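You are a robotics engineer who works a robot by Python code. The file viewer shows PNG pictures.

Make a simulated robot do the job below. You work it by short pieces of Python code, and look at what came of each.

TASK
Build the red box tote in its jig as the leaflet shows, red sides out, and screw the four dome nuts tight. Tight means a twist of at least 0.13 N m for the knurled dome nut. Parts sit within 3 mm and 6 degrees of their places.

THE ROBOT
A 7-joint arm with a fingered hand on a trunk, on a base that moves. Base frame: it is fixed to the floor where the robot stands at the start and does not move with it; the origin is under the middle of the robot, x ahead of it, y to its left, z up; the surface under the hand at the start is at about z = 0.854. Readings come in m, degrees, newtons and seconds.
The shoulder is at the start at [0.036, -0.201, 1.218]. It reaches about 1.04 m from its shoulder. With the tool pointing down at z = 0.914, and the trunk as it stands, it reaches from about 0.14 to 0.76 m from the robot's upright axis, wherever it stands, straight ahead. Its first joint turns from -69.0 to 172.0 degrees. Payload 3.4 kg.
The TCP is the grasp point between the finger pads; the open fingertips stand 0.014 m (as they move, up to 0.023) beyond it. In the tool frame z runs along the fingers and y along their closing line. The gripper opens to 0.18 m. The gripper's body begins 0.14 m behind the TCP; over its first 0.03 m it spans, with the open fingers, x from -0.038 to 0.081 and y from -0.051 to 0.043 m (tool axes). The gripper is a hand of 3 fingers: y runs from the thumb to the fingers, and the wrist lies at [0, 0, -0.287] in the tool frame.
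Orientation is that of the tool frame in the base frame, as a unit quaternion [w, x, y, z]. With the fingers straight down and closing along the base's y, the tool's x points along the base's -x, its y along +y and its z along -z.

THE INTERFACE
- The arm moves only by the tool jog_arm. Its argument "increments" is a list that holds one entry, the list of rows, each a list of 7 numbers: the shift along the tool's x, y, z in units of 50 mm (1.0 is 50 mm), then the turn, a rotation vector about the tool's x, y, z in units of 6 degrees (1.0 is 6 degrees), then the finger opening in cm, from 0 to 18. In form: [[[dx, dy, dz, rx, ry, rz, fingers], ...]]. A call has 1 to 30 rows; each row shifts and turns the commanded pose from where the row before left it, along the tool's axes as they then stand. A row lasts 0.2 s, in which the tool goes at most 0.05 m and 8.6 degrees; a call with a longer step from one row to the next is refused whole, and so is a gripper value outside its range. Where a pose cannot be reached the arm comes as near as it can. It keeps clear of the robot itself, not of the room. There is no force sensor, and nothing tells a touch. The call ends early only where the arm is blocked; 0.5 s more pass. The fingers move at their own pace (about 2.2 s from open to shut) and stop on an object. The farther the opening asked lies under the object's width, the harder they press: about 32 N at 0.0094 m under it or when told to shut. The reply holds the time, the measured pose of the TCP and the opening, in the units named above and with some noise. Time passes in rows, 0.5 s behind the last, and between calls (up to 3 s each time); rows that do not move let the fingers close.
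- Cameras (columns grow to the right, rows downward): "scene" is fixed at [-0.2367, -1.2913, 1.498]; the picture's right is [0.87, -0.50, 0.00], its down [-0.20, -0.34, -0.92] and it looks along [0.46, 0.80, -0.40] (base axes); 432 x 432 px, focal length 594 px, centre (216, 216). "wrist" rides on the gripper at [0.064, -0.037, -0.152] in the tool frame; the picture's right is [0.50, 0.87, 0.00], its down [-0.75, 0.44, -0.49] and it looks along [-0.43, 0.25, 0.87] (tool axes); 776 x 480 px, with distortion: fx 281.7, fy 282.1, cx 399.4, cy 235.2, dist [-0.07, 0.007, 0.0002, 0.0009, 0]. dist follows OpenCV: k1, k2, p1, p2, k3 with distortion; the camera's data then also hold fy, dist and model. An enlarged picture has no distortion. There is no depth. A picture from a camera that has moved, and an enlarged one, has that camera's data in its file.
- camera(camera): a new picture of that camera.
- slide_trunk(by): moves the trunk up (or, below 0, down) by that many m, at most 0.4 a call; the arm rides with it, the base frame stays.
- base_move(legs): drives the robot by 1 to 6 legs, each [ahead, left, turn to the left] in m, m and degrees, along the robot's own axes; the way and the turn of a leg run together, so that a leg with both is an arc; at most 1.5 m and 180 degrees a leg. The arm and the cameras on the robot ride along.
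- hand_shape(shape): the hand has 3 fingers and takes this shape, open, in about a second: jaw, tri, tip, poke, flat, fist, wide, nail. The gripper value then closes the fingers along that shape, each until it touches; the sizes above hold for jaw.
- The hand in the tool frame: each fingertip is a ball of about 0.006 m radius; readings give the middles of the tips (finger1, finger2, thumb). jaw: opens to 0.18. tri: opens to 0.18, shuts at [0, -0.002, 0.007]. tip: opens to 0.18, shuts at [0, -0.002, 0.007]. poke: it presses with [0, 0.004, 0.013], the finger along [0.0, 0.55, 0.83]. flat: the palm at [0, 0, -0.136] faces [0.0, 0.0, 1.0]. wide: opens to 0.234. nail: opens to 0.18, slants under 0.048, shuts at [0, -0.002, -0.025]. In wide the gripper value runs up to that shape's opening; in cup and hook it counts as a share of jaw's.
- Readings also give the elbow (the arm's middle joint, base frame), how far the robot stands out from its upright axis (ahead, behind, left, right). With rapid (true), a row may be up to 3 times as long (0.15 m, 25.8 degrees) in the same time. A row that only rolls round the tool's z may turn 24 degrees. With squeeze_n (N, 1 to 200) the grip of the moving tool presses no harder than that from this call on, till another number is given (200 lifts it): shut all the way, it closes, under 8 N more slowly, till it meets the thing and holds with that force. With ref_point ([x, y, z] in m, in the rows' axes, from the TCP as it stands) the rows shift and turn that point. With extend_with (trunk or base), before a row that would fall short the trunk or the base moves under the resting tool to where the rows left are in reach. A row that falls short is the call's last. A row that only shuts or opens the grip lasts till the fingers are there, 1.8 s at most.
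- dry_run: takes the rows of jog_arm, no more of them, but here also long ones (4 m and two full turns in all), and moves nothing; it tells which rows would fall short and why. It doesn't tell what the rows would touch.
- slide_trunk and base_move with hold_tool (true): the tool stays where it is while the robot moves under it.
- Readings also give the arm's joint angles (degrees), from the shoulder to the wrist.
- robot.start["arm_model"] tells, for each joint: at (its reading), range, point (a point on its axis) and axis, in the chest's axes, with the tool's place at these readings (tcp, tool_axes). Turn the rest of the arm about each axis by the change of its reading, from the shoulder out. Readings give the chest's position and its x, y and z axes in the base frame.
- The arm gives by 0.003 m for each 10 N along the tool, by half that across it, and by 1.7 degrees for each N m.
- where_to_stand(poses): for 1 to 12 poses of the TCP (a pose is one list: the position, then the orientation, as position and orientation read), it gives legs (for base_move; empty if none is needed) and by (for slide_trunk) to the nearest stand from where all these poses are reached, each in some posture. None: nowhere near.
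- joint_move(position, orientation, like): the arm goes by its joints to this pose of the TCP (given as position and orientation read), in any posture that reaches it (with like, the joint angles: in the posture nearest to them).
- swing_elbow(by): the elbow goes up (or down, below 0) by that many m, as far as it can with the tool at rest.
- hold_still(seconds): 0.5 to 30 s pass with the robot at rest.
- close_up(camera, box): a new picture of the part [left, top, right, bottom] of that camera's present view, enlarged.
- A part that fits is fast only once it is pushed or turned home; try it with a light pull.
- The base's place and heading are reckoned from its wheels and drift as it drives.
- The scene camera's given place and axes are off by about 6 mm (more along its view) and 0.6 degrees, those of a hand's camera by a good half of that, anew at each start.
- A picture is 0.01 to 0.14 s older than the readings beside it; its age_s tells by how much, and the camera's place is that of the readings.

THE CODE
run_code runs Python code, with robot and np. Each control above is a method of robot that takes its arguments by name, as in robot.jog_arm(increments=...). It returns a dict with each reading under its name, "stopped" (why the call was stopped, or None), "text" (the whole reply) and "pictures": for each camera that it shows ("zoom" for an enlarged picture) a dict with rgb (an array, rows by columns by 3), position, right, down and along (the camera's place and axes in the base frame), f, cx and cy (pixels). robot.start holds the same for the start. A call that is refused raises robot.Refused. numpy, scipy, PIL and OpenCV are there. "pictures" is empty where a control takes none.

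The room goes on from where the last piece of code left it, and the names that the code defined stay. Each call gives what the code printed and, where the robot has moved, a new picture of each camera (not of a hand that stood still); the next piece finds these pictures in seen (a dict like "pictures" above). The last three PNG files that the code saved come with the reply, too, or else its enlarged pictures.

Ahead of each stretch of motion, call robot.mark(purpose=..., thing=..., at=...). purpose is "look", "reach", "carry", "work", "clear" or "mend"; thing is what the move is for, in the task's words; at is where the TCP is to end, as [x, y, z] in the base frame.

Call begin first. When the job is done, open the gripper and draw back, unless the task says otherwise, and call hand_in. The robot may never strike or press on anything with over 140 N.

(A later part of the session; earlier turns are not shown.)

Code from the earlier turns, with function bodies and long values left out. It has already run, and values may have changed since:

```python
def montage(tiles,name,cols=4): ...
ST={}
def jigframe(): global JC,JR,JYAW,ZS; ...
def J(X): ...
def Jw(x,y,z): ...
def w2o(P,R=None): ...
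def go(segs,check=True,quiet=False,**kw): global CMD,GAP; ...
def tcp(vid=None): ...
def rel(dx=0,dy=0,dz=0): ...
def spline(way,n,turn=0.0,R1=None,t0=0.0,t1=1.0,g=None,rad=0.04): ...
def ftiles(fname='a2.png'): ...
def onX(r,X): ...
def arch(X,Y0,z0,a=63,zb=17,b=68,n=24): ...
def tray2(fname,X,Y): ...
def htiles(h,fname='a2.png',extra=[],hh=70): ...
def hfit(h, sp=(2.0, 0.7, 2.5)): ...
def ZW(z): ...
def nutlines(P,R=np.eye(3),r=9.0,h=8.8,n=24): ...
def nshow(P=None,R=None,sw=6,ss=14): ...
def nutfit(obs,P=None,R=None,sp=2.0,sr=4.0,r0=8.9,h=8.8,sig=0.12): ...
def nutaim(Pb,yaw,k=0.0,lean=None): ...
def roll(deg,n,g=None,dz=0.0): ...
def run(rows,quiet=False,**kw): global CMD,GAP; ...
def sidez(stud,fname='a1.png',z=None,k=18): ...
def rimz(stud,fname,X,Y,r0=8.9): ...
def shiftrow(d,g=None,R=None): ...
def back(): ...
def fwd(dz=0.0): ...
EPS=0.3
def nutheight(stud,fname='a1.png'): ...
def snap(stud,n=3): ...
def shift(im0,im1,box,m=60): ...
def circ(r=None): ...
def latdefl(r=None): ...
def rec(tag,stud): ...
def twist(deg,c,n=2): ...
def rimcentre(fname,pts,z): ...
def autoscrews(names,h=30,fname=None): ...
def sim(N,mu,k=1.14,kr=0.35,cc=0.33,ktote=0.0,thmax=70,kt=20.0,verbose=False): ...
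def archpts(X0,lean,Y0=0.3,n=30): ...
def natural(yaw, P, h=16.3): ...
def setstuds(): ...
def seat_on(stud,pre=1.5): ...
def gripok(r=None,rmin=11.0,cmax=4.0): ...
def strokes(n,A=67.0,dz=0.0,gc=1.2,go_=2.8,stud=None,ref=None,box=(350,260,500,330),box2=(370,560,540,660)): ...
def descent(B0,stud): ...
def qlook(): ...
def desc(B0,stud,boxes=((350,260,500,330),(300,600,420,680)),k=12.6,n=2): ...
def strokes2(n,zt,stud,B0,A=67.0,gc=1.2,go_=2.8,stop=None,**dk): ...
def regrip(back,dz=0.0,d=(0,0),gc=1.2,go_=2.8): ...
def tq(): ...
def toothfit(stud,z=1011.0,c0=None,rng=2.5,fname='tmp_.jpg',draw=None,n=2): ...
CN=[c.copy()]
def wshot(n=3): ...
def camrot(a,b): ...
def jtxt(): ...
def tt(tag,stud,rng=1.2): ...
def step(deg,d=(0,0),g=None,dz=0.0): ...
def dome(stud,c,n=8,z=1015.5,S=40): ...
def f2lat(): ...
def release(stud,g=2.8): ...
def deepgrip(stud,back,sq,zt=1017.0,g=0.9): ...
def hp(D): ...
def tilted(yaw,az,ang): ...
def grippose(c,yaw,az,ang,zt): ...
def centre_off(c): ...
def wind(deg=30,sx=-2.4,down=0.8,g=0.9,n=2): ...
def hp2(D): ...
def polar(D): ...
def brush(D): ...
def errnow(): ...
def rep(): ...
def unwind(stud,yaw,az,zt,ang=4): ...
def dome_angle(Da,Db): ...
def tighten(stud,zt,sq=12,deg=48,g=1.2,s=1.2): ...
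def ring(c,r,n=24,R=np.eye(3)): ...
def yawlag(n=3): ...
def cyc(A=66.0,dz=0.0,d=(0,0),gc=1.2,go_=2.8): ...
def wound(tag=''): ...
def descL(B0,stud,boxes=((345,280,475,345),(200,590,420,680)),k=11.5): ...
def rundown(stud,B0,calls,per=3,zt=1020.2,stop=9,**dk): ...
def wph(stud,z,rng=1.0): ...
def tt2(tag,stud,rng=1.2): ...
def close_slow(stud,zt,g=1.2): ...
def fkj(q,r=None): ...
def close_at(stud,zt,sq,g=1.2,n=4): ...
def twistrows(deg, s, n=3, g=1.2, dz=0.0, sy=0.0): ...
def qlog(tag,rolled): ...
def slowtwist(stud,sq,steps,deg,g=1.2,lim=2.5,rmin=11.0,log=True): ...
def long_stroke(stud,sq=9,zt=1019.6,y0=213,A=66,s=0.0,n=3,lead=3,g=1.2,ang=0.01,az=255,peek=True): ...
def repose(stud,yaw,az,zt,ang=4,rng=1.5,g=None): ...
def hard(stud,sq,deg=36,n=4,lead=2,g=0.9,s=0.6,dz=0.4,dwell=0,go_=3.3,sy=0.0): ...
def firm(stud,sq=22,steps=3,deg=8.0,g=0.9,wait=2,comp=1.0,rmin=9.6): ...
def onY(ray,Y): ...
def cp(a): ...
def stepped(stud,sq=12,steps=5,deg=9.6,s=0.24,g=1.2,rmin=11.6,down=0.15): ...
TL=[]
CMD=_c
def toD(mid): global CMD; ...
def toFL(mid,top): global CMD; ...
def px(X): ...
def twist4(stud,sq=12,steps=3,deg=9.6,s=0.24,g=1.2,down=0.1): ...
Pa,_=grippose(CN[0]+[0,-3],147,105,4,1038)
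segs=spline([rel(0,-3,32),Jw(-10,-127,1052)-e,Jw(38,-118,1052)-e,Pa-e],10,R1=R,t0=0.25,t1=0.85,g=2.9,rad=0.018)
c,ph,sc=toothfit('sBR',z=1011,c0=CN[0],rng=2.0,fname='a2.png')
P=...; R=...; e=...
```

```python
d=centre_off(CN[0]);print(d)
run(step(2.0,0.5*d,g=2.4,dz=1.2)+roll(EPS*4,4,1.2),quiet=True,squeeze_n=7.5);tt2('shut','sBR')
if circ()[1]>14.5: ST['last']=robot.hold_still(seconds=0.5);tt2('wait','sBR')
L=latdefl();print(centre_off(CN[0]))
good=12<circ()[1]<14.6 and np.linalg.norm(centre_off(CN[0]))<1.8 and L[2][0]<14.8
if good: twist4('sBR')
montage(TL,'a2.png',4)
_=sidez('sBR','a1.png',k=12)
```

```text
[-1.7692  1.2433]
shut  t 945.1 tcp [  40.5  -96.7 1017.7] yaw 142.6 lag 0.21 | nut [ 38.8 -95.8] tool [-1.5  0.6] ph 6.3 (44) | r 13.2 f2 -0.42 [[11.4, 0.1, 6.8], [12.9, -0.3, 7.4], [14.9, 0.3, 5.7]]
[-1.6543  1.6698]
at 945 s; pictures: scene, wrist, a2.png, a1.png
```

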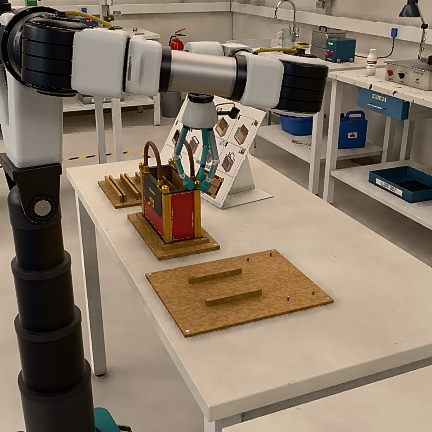

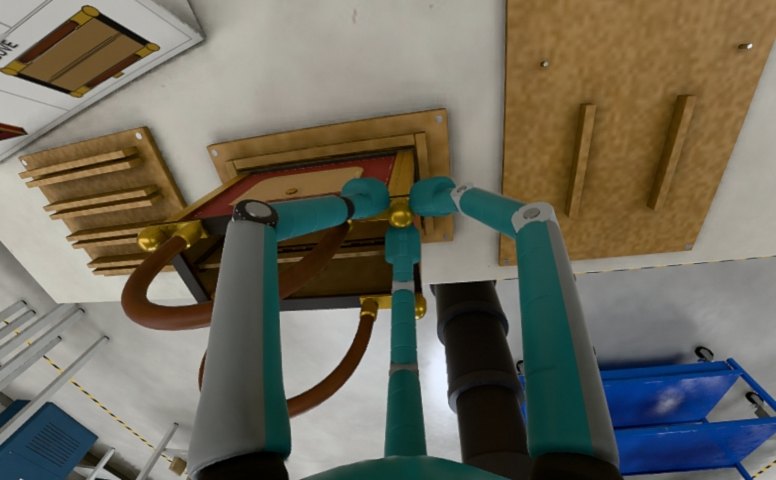

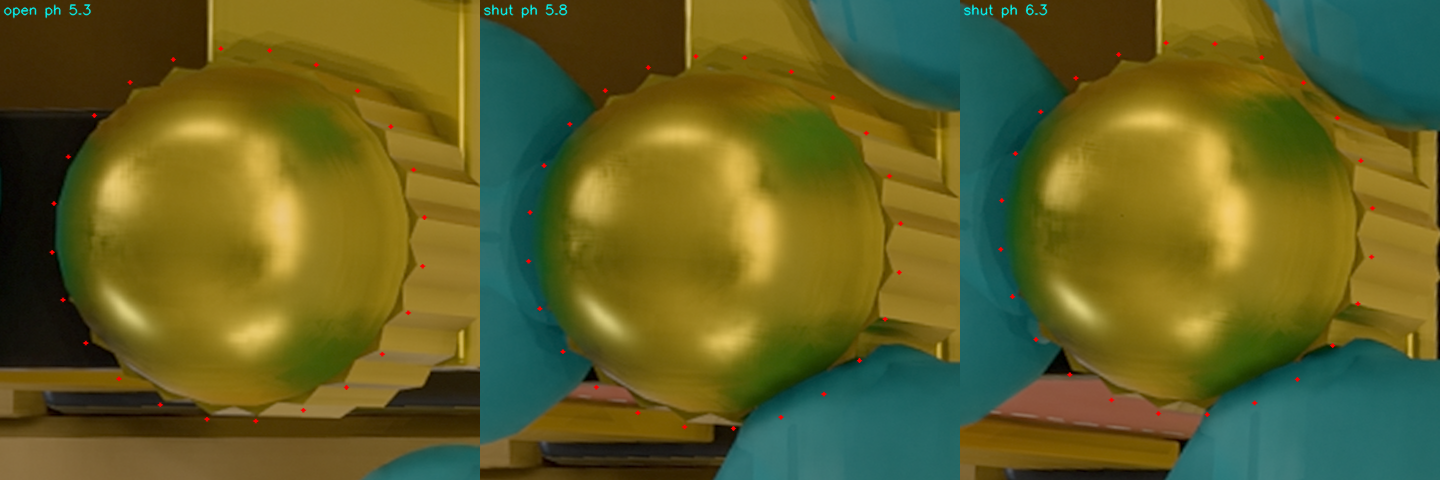

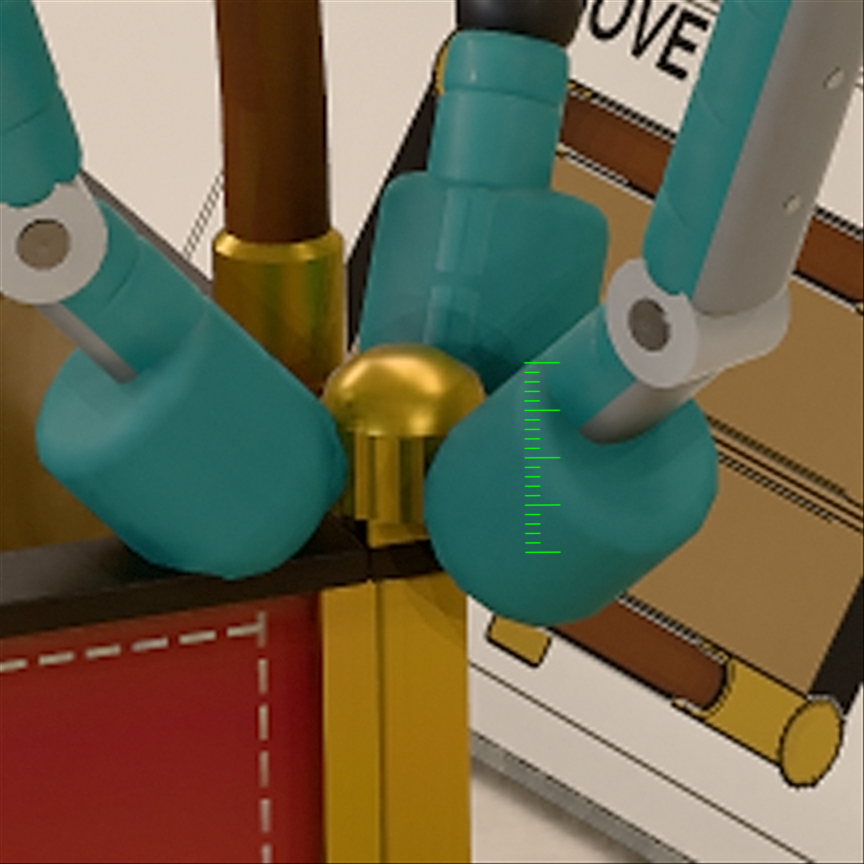

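```python
d=centre_off(CN[0])
run(step(5.0,0.55*d,g=1.2,dz=0.3),quiet=True,squeeze_n=9);tt2('shut','sBR')
L=latdefl();print(centre_off(CN[0]))
good=12<circ()[1]<14.2 and np.linalg.norm(centre_off(CN[0]))<2.0 and L[2][0]<14.3
if good: twist4('sBR')
montage(TL,'a2.png',4)
_=sidez('sBR','a1.png',k=12)
```

```text
shut  t 945.8 tcp [  39.4  -95.9 1017.9] yaw 137.5 lag 0.16 | nut [ 38.1 -94.8] tool [-1.3  0.3] ph 6.1 (39) | r 12.9 f2 -1.03 [[11.1, -0.6, 5.4], [12.2, -1.7, 7.4], [14.8, -0.2, 6.5]]
[-1.1554  1.8964]
at 946 s; pictures: scene, wrist, a2.png, a1.png
```

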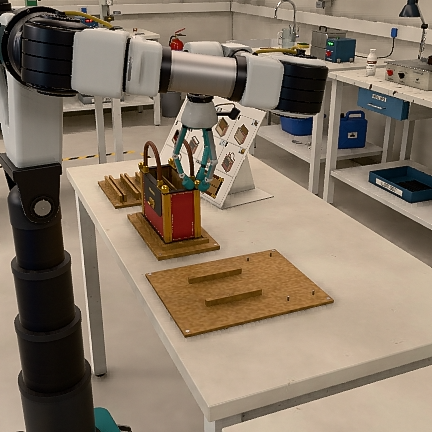

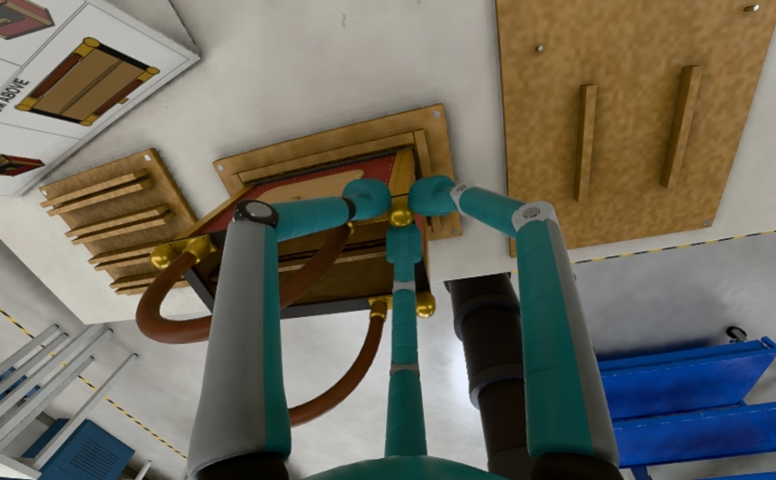

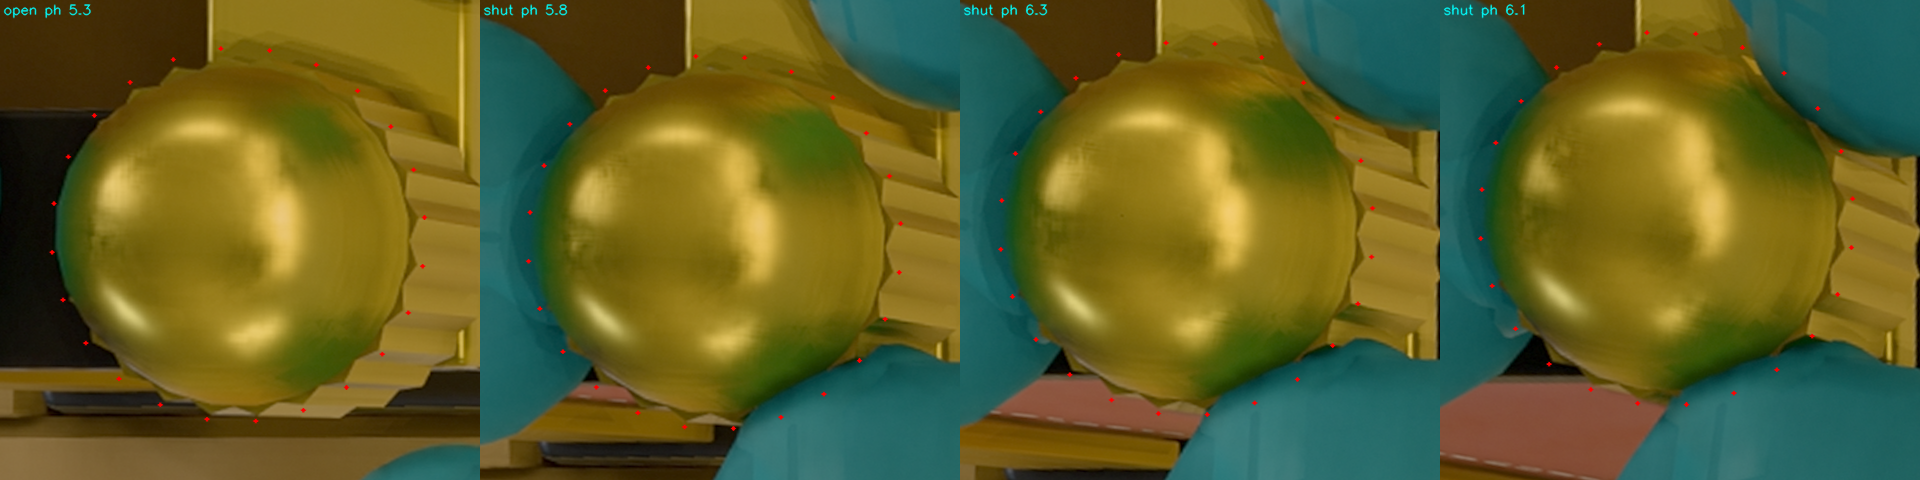

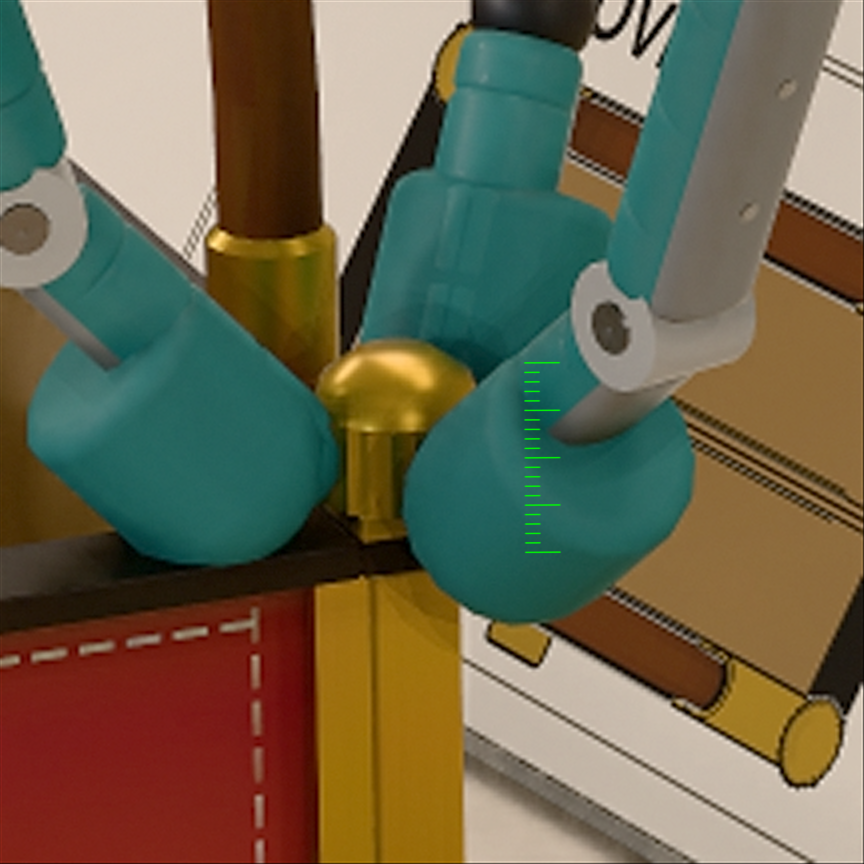

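```python
TL.clear()
run(step(0,(1.2,-1.0),g=2.9),quiet=True)
if circ()[1]<18.5: ST['last']=robot.hold_still(seconds=0.5)
CN[0]=np.array([39.8,-96.0]);tt2('open','sBR',rng=2.0)
repose('sBR',144,60,1018.8,ang=5)
good=close_at('sBR',1018.7,7.5);L=latdefl();print(good,centre_off(CN[0]))
if good and L[2][0]<14.3: twist4('sBR')
montage(TL,'a2.png',4)
_=sidez('sBR','a1.png',k=12)
```

```text
open  t 947.1 tcp [  40.2  -95.4 1019. ] yaw 137.7 lag 0.29 | nut [ 40. -95.] tool [0.1 0.2] ph 6.0 (67) | r 19.8 f2 -0.39 [[20.2, -1.3, 6.5], [20.6, -0.6, 7.1], [18.4, 0.2, 7.3]]
open  t 947.9 tcp [  39.6  -94.  1018.2] yaw 144.3 lag 0.30 | nut [ 39.9 -95.1] tool [0.9 1.4] ph 5.7 (76) | r 21.1 f2 -0.21 [[21.2, -0.1, 6.7], [21.4, -0.3, 7.1], [20.6, -0.7, 6.7]]
shut  t 949.3 tcp [  39.8  -94.6 1018.2] yaw 142.8 lag 0.32 | nut [ 40.  -95.1] tool [0.5 0.9] ph 5.7 (43) | r 12.8 f2 0.18 [[13.2, 0.2, 7.3], [12.8, -0.1, 5.3], [12.3, 0.2, 6.2]]
True [-0.4272  0.147 ]
+9    t 950.3 tcp [  39.7  -94.2 1017.9] yaw 132.9 lag 0.23 | nut [ 40.  -95.1] tool [1.  0.9] ph 5.2 (37) | r 12.9 f2 -0.67 [[14.0, -2.2, 6.7], [12.6, -1.3, 5.7], [11.9, -0.3, 6.0]]
+19   t 951.3 tcp [  39.7  -94.3 1018. ] yaw 123.6 lag 0.53 | nut [ 39.7 -95.1] tool [0.9 1. ] ph 5.4 (36) | r 12.3 f2 -1.24 [[13.6, -2.9, 7.2], [11.7, -1.9, 6.1], [11.2, -0.6, 5.9]]
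+28   t 952.0 tcp [  39.6  -94.5 1018.1] yaw 114.0 lag 0.53 | nut [ 39.1 -95.4] tool [0.9 1.3] ph 4.0 (33) | r 12.5 f2 -1.81 [[13.6, -2.9, 7.2], [12.1, -2.4, 7.2], [11.2, -0.6, 5.9]]
let go t 953.9 tcp [  39.   -94.7 1018.2] yaw 103.7 lag 0.27 | nut [ 40.  -96.5] tool [ 2.4 -0.1] ph 13.9 (68) | r 22.1 f2 0.07 [[21.3, -0.7, 8.1], [22.2, -0.1, 6.7], [22.8, 0.1, 6.9]]
at 954 s; pictures: scene, wrist, a2.png, a1.png
```

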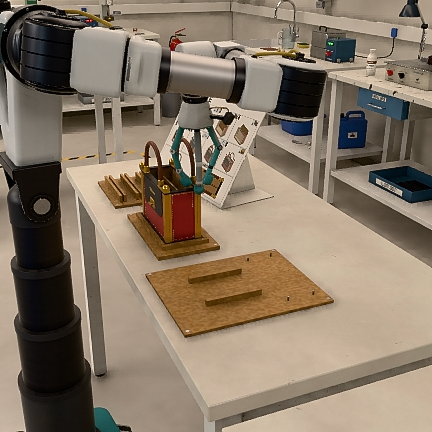

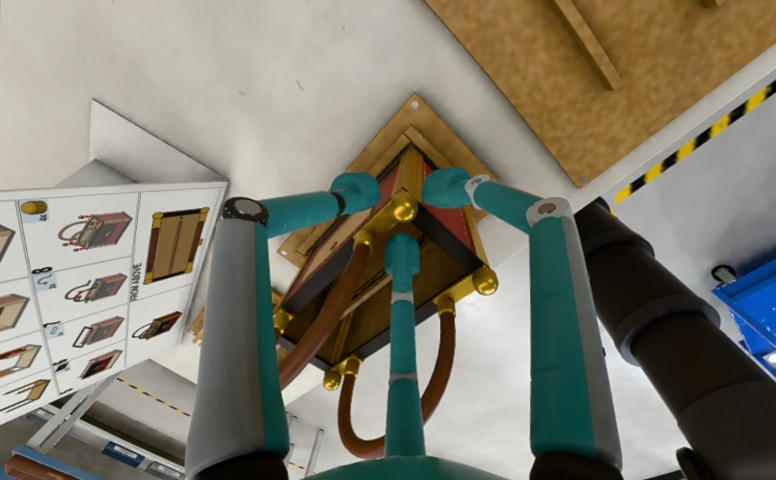

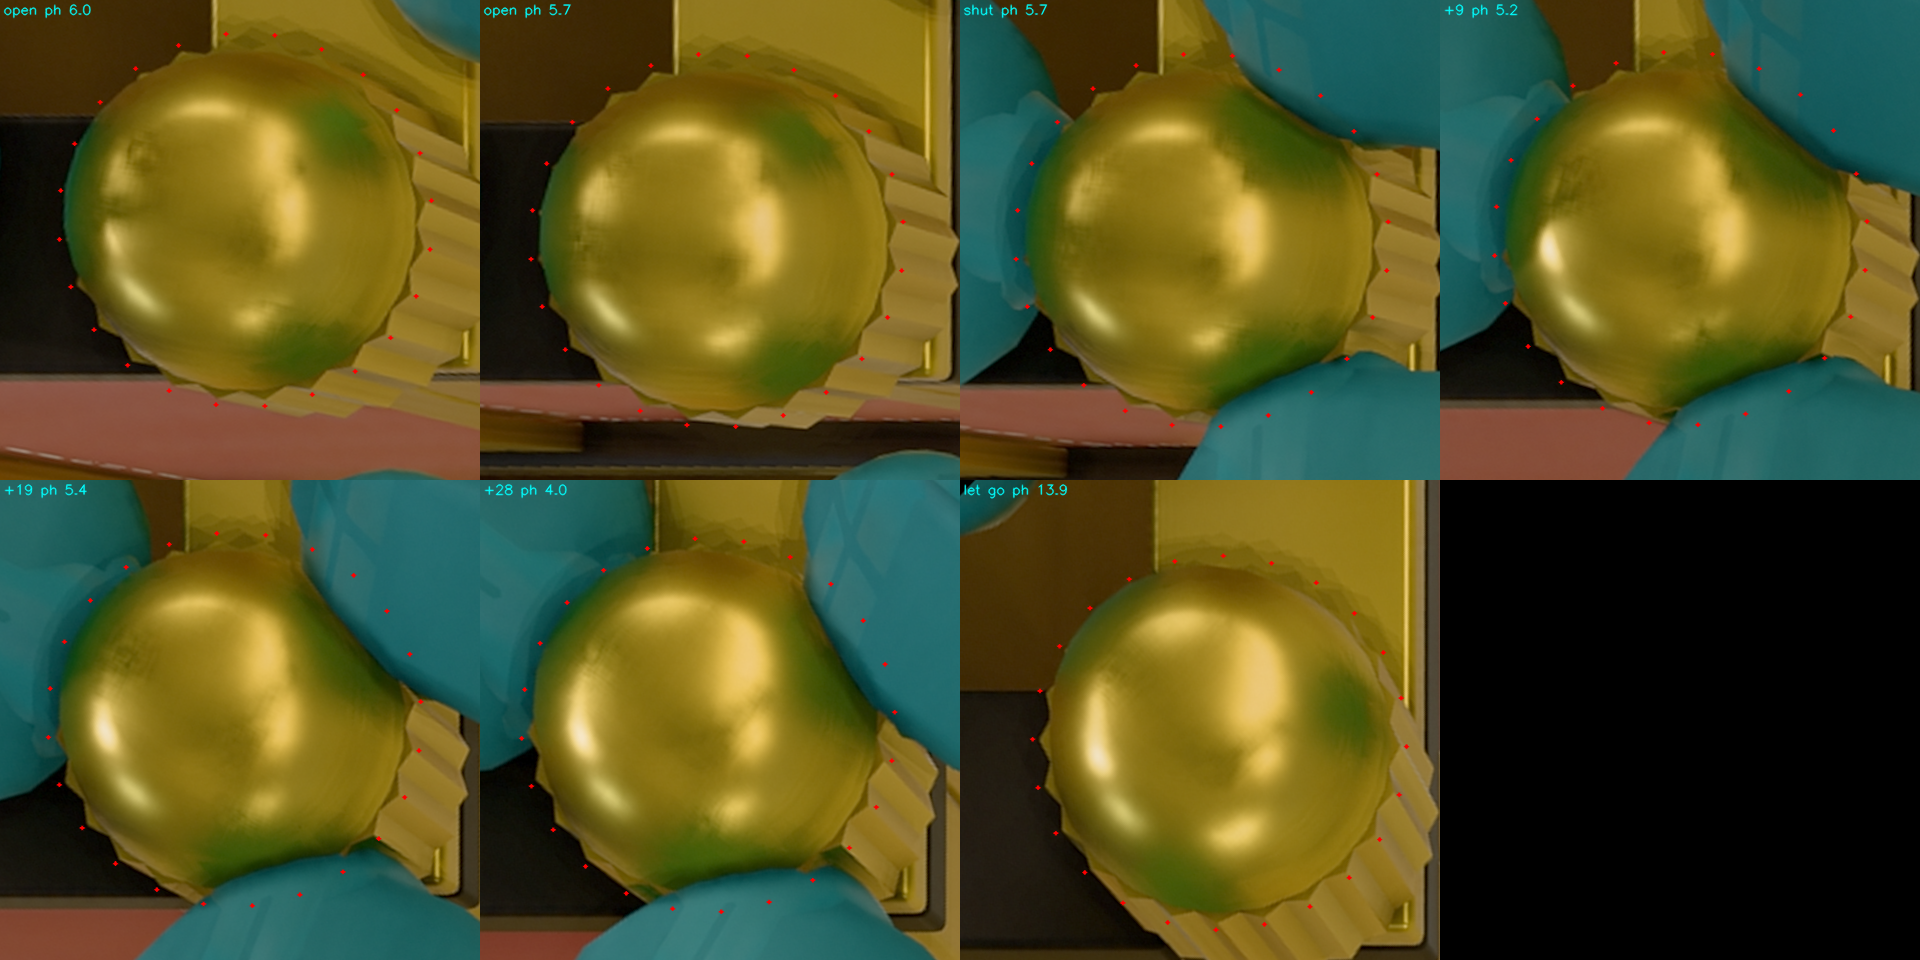

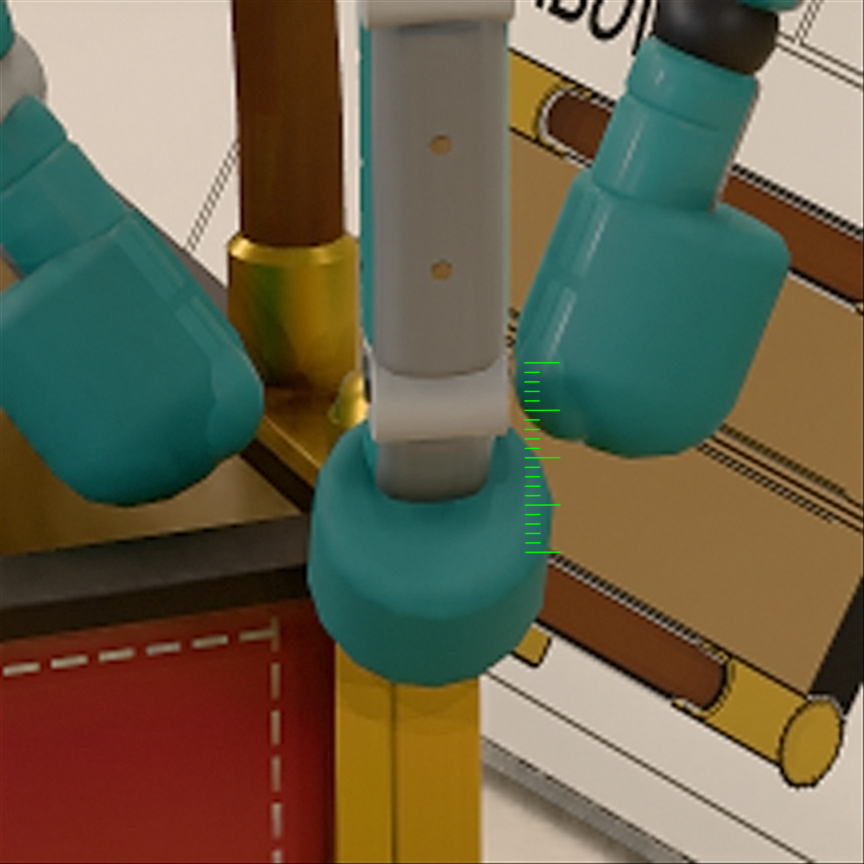

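```python
TL.clear()
repose('sBR',144,60,1018.8,ang=5,g=2.9)
good=close_at('sBR',1018.6,7.5);L=latdefl();print(good,centre_off(CN[0]))
if good and L[2][0]<14.5: twist4('sBR')
montage(TL,'a2.png',4)
_=sidez('sBR','a1.png',k=12)
```

```text
open  t 954.8 tcp [  40.   -95.4 1018.4] yaw 144.5 lag 0.48 | nut [ 40.1 -96.7] tool [0.9 1.7] ph 14.3 (77) | r 20.0 f2 0.32 [[19.9, -0.2, 6.9], [20.0, 0.5, 7.7], [20.0, -0.1, 6.7]]
shut  t 956.4 tcp [  39.9  -95.5 1018.3] yaw 142.9 lag 0.38 | nut [ 40.3 -96.7] tool [1.1 1.4] ph 14.1 (46) | r 13.4 f2 0.36 [[14.9, 0.0, 6.7], [12.2, -0.3, 6.8], [13.1, -0.2, 6.0]]
True [-0.1962 -0.5369]
+9    t 957.5 tcp [  40.7  -95.1 1017.8] yaw 133.0 lag 0.36 | nut [ 40.5 -96.7] tool [1.2 1.8] ph 13.5 (40) | r 12.6 f2 -0.25 [[14.2, -2.1, 7.2], [11.8, -0.9, 5.8], [11.3, -0.2, 4.4]]
+19   t 958.3 tcp [  39.9  -95.2 1018. ] yaw 123.6 lag 0.47 | nut [ 39.9 -96.4] tool [1.2 1.2] ph 14.0 (40) | r 12.9 f2 -0.99 [[14.2, -2.1, 6.7], [12.3, -0.9, 6.1], [11.9, -0.3, 6.0]]
+28   t 959.2 tcp [  40.7  -95.3 1017.7] yaw 114.0 lag 0.47 | nut [ 40.  -96.5] tool [1.1 1.6] ph 13.6 (34) | r 12.4 f2 -1.66 [[14.4, -3.3, 5.8], [11.5, -2.5, 6.0], [10.4, -0.6, 5.8]]
let go t 960.7 tcp [  39.7  -95.1 1018. ] yaw 103.9 lag 0.48 | nut [ 40.3 -96.4] tool [1.9 0.2] ph 13.6 (68) | r 21.6 f2 -0.14 [[21.8, -1.3, 6.7], [21.2, -1.1, 6.2], [21.6, -0.2, 7.0]]
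at 961 s; pictures: scene, wrist, a2.png, a1.png
```

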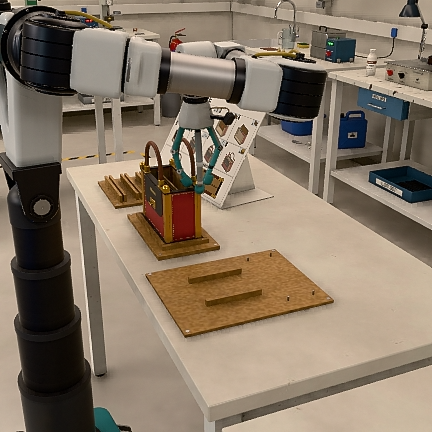

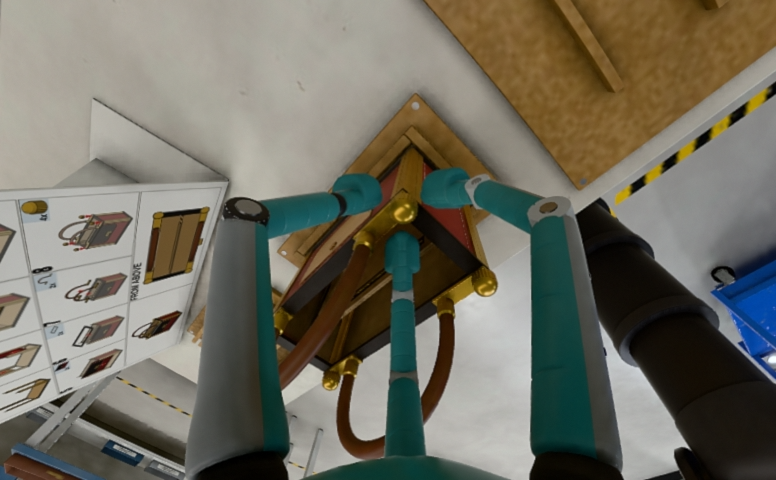

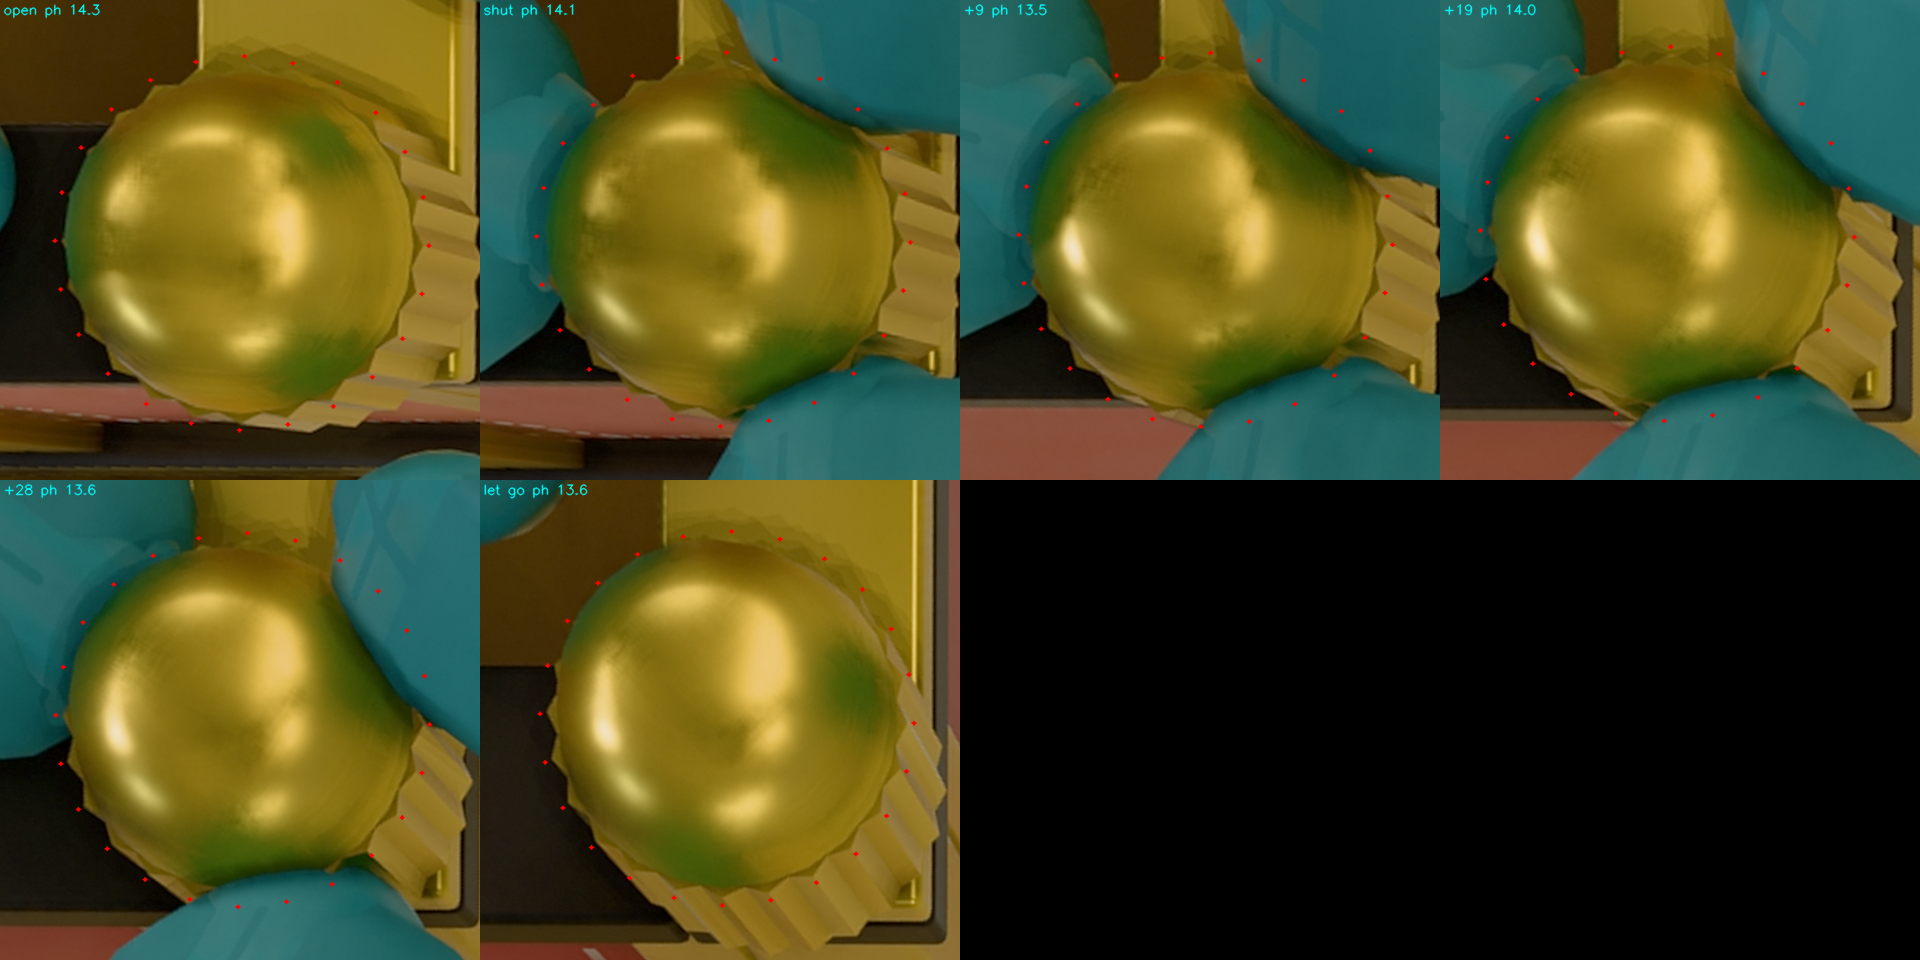

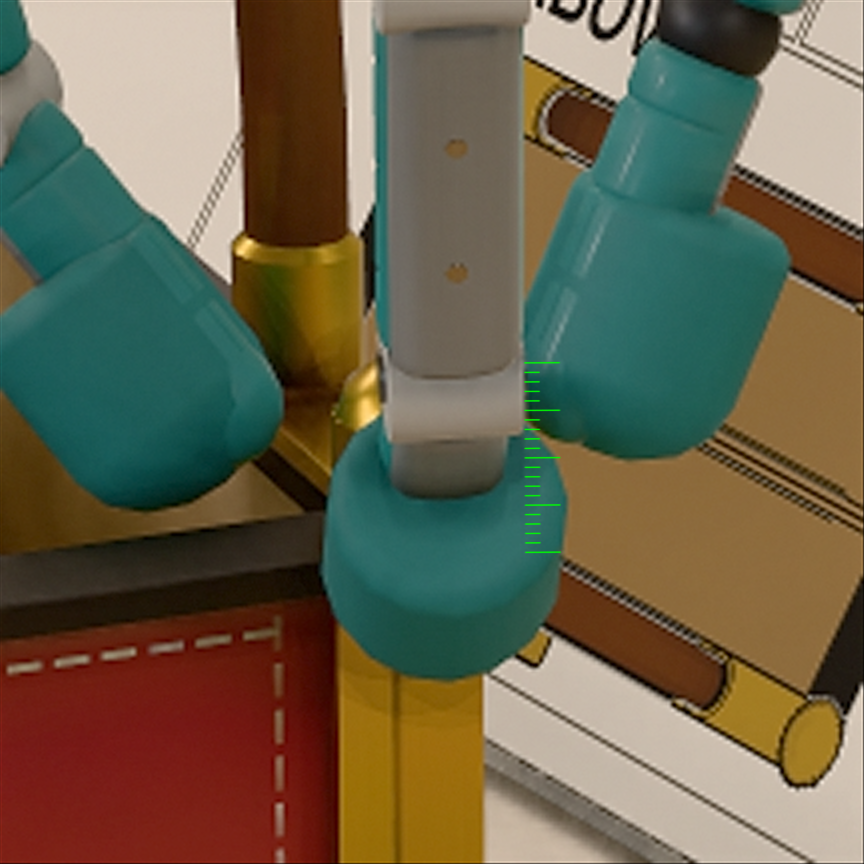

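```python
TL.clear()
repose('sBR',146,60,1018.7,ang=5,g=2.9)
good=close_at('sBR',1018.5,7.5);L=latdefl();print(good,centre_off(CN[0]))
if good and L[2][0]<14.5: twist4('sBR',sq=12.5,deg=10.8,s=0.27)
montage(TL,'a2.png',4)
_=sidez('sBR','a1.png',k=12)
```

```text
open  t 961.8 tcp [  40.6  -95.3 1018.7] yaw 146.5 lag 0.47 | nut [ 40.4 -96.7] tool [0.6 1.9] ph 13.1 (77) | r 21.4 f2 0.18 [[21.8, 0.6, 6.6], [20.8, 1.0, 6.5], [21.6, -0.2, 7.0]]
shut  t 963.9 tcp [  40.   -96.  1018.4] yaw 144.9 lag 0.42 | nut [ 40.5 -96.7] tool [1.  0.9] ph 13.5 (47) | r 13.2 f2 0.04 [[14.0, -0.2, 7.4], [12.3, 0.1, 5.9], [13.2, -0.5, 7.3]]
True [-0.037  -0.0788]
+10   t 964.9 tcp [  40.5  -95.2 1018. ] yaw 133.6 lag 0.18 | nut [ 41.  -96.7] tool [1.6 1.2] ph 13.1 (41) | r 12.7 f2 -0.07 [[13.9, -1.5, 7.0], [11.7, -0.1, 5.8], [12.2, -0.2, 5.8]]
+21   t 965.8 tcp [  40.4  -95.  1017.9] yaw 123.0 lag 0.35 | nut [ 40.6 -96.6] tool [1.8 1.3] ph 12.6 (36) | r 12.6 f2 -1.38 [[14.3, -3.0, 6.5], [11.7, -1.0, 6.2], [11.3, -0.5, 7.0]]
+32   t 966.6 tcp [  39.3  -95.3 1018.2] yaw 112.5 lag 0.60 | nut [ 40.  -97.7] tool [2.8 0.8] ph 10.6 (28) | r 12.6 f2 -1.45 [[14.3, -3.3, 7.2], [11.7, -1.0, 6.2], [11.3, -0.5, 7.0]]
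let go t 968.5 tcp [  39.1  -94.1 1018. ] yaw 100.8 lag 0.17 | nut [ 40.  -96.4] tool [ 2.9 -0.1] ph 12.8 (69) | r 21.9 f2 0.29 [[22.1, -0.7, 7.0], [21.5, -0.2, 7.1], [22.0, -0.5, 7.6]]
at 969 s; pictures: scene, wrist, a2.png, a1.png
```

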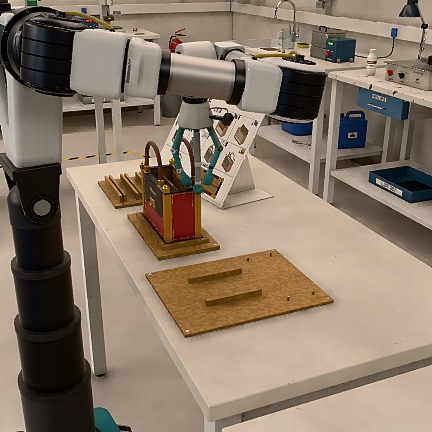

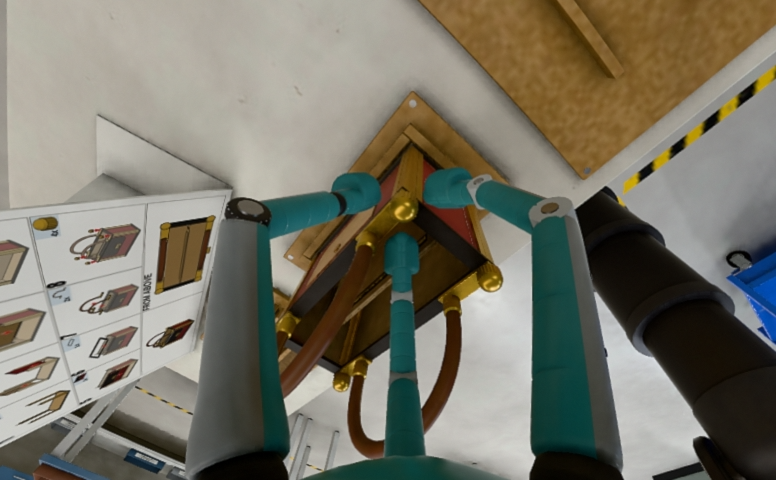

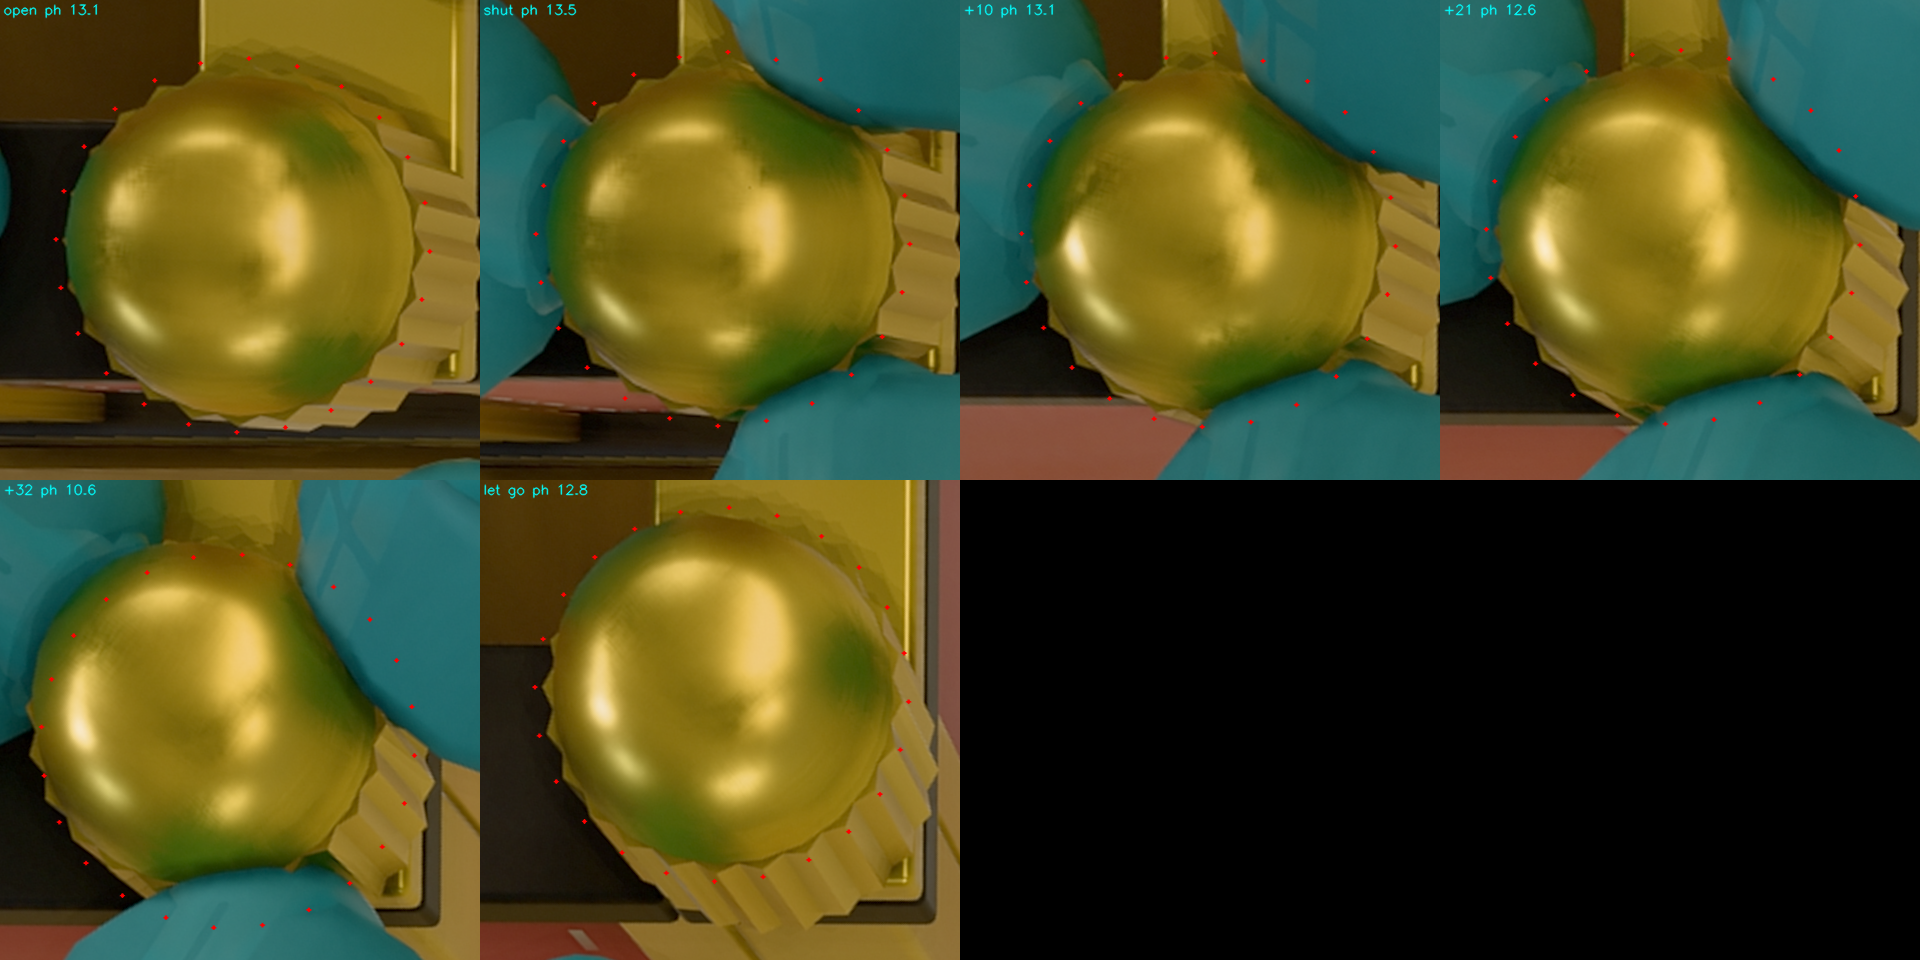

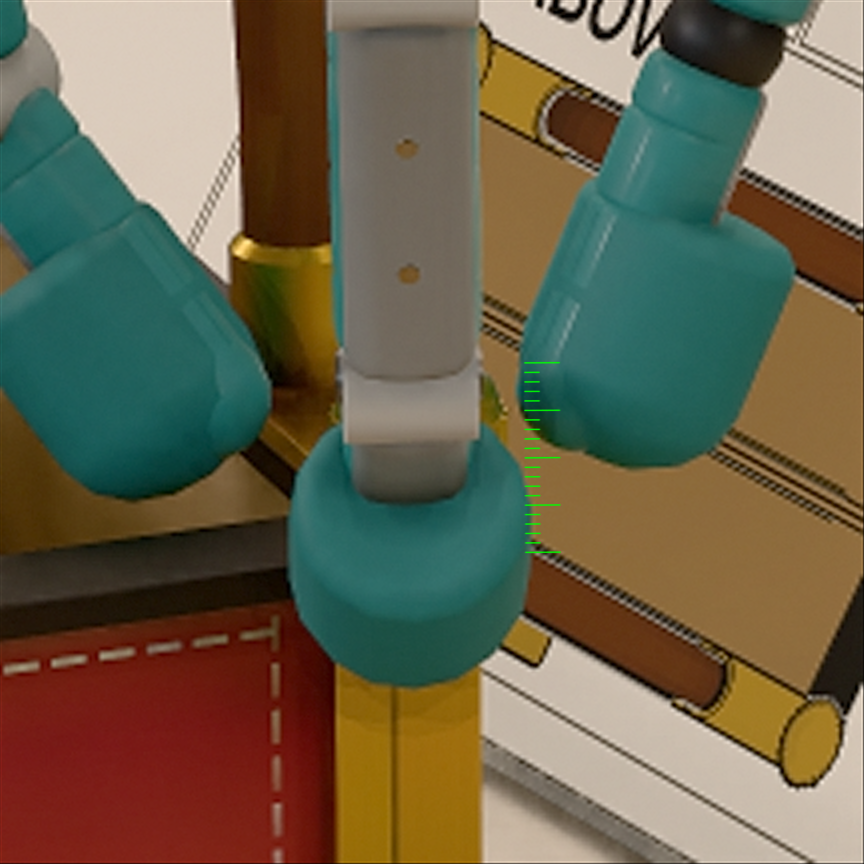

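```python
c,ph,sc=toothfit('sFR',z=1011,c0=np.array([-41.8,-96.0]),rng=2.0,fname='a2.png');print(c,ph,sc)
CN[0]=c if sc>40 else np.array([-42.0,-96.0])
P,R=grippose(CN[0],146,70,4.5,1018.0)
e=JR@np.array([2.5,0.0,-0.8])/1000
robot.mark(purpose="reach",thing="dome nut",at=w2o(P).tolist())
Pa,_=grippose(CN[0]+[0,-3],146,70,4.5,1038)
segs=spline([rel(0,-3,32),Jw(10,-127,1052)-e,Jw(-40,-118,1052)-e,Pa-e],10,R1=R,t0=0.25,t1=0.85,g=2.9,rad=0.018)
go(segs,quiet=True)
qlook();c,ph,sc=toothfit('sFR',z=1011,c0=CN[0],rng=2.0,fname='a2.png');print(J(tcp()[0]).round(1),c,ph,sc)
if sc>40 and np.linalg.norm(c-CN[0])<2:
    CN[0]=c;P,R=grippose(CN[0],146,70,4.5,1018.2);e=errnow()
    go([dict(P=P-0.9*e,R=R,n=3)],quiet=True)
    TL.clear();tt2('open','sFR',rng=1.5);print(centre_off(CN[0]))
_=sidez('sFR','a1.png',k=12)
```

```text
[-42.0734 -95.9489] 14.630747833040541 66.4848337416297
[ -40.7  -97.1 1036.7] [-41.6874 -96.298 ] 0.3075793437682255 76.82274971547847
open  t 972.2 tcp [ -42.   -95.5 1019. ] yaw 146.3 lag 0.27 | nut [-41.7 -96.3] tool [0.8 1.2] ph 14.9 (76) | r 21.4 f2 -0.92 [[21.7, 0.5, 7.5], [21.3, -1.0, 7.7], [21.3, -0.0, 7.4]]
[-0.2775 -0.1509]
at 972 s; pictures: scene, wrist, a2.png, a1.png
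```

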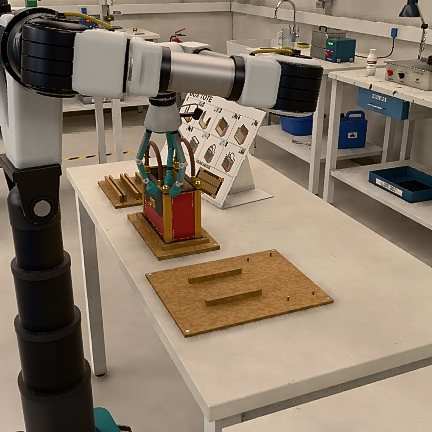

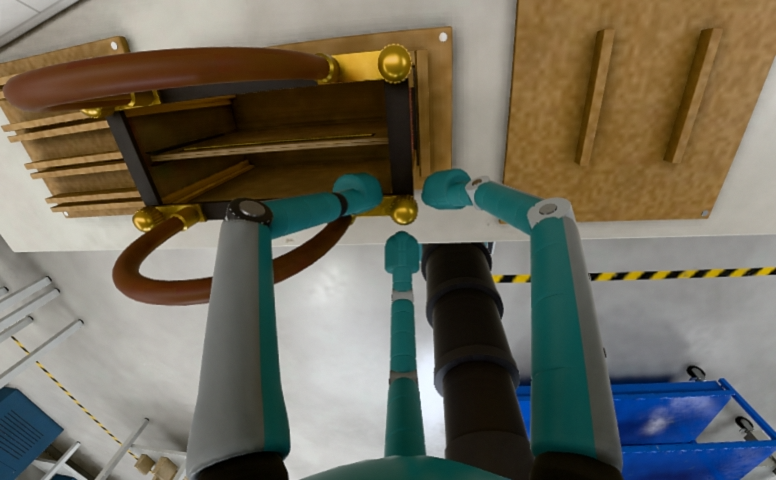

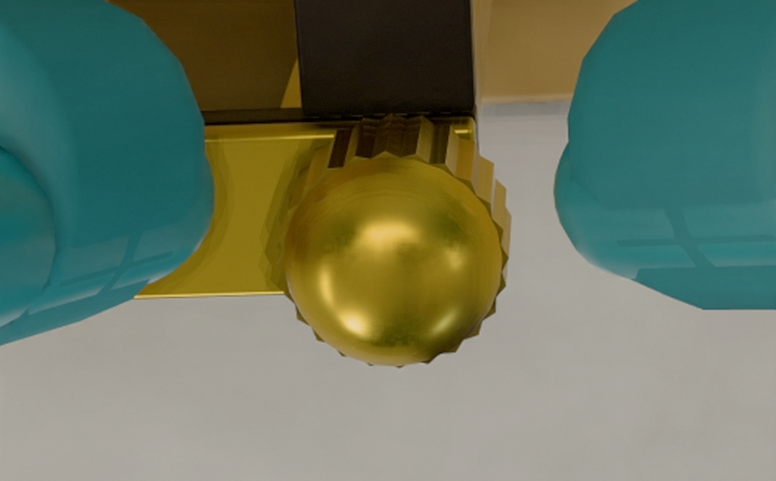

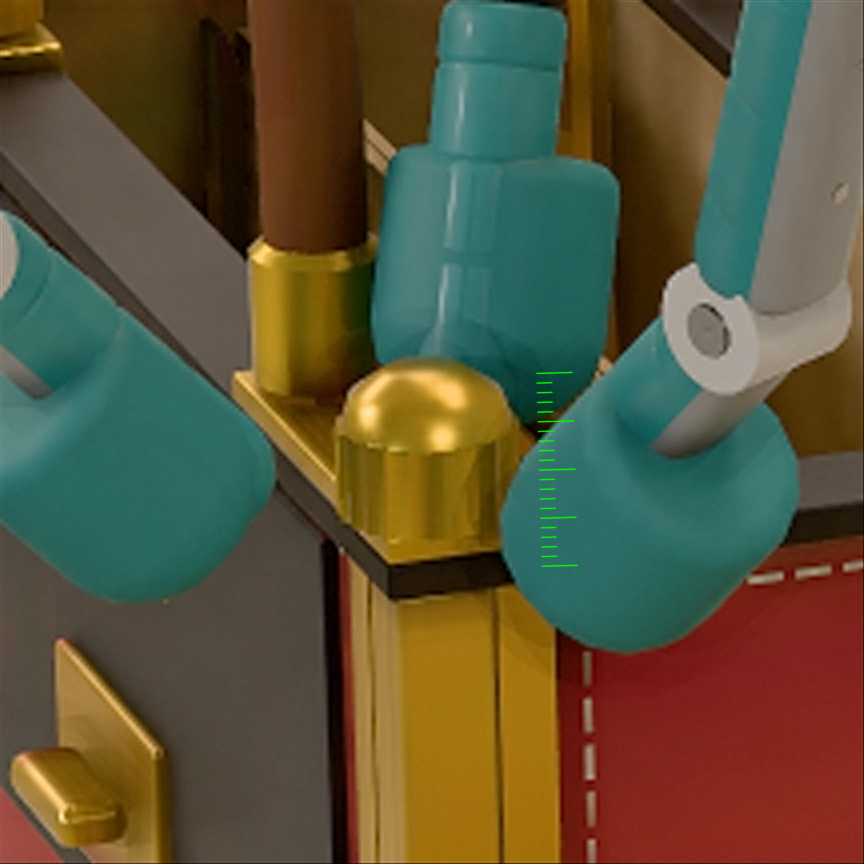

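```python
robot.mark(purpose="work",thing="dome nut",at=[float(v) for v in CMD[0]])
good=close_at('sFR',1018.1,7.5);L=latdefl();print(good,centre_off(CN[0]))
if good and L[2][0]<14.5: twist4('sFR',sq=12,deg=10.2,s=0.22)
montage(TL,'a2.png',4)
_=sidez('sFR','a1.png',k=12)
```

```text
shut  t 973.7 tcp [ -41.5  -96.  1018.1] yaw 144.7 lag 0.17 | nut [-41.6 -96.4] tool [0.2 0.9] ph 0.8 (43) | r 12.6 f2 -1.06 [[13.9, 0.6, 6.8], [12.2, 0.1, 6.8], [11.5, 0.5, 5.5]]
True [-0.575   0.3799]
+10   t 974.8 tcp [ -42.1  -95.7 1017.8] yaw 134.5 lag 0.47 | nut [-41.7 -96.3] tool [1.  0.6] ph 0.2 (36) | r 12.3 f2 -0.42 [[13.7, -2.1, 7.2], [11.4, -0.5, 6.1], [11.6, 0.2, 5.5]]
+20   t 976.2 tcp [ -42.8  -95.4 1017.7] yaw 124.5 lag 0.66 | nut [-41.7 -96.1] tool [ 1.6 -0.1] ph 14.6 (34) | r 11.6 f2 -0.95 [[13.1, 0.2, 6.8], [9.9, -1.0, 5.7], [11.5, 0.1, 6.1]]
enough
let go t 977.5 tcp [ -42.2  -96.4 1017.3] yaw 124.3 lag 0.42 | nut [-41.9 -96.1] tool [ 0.2 -0.1] ph 14.6 (70) | r 22.2 f2 0.14 [[21.7, -0.0, 6.9], [22.7, -0.4, 7.4], [22.1, 0.1, 7.2]]
at 978 s; pictures: scene, wrist, a2.png, a1.png
```

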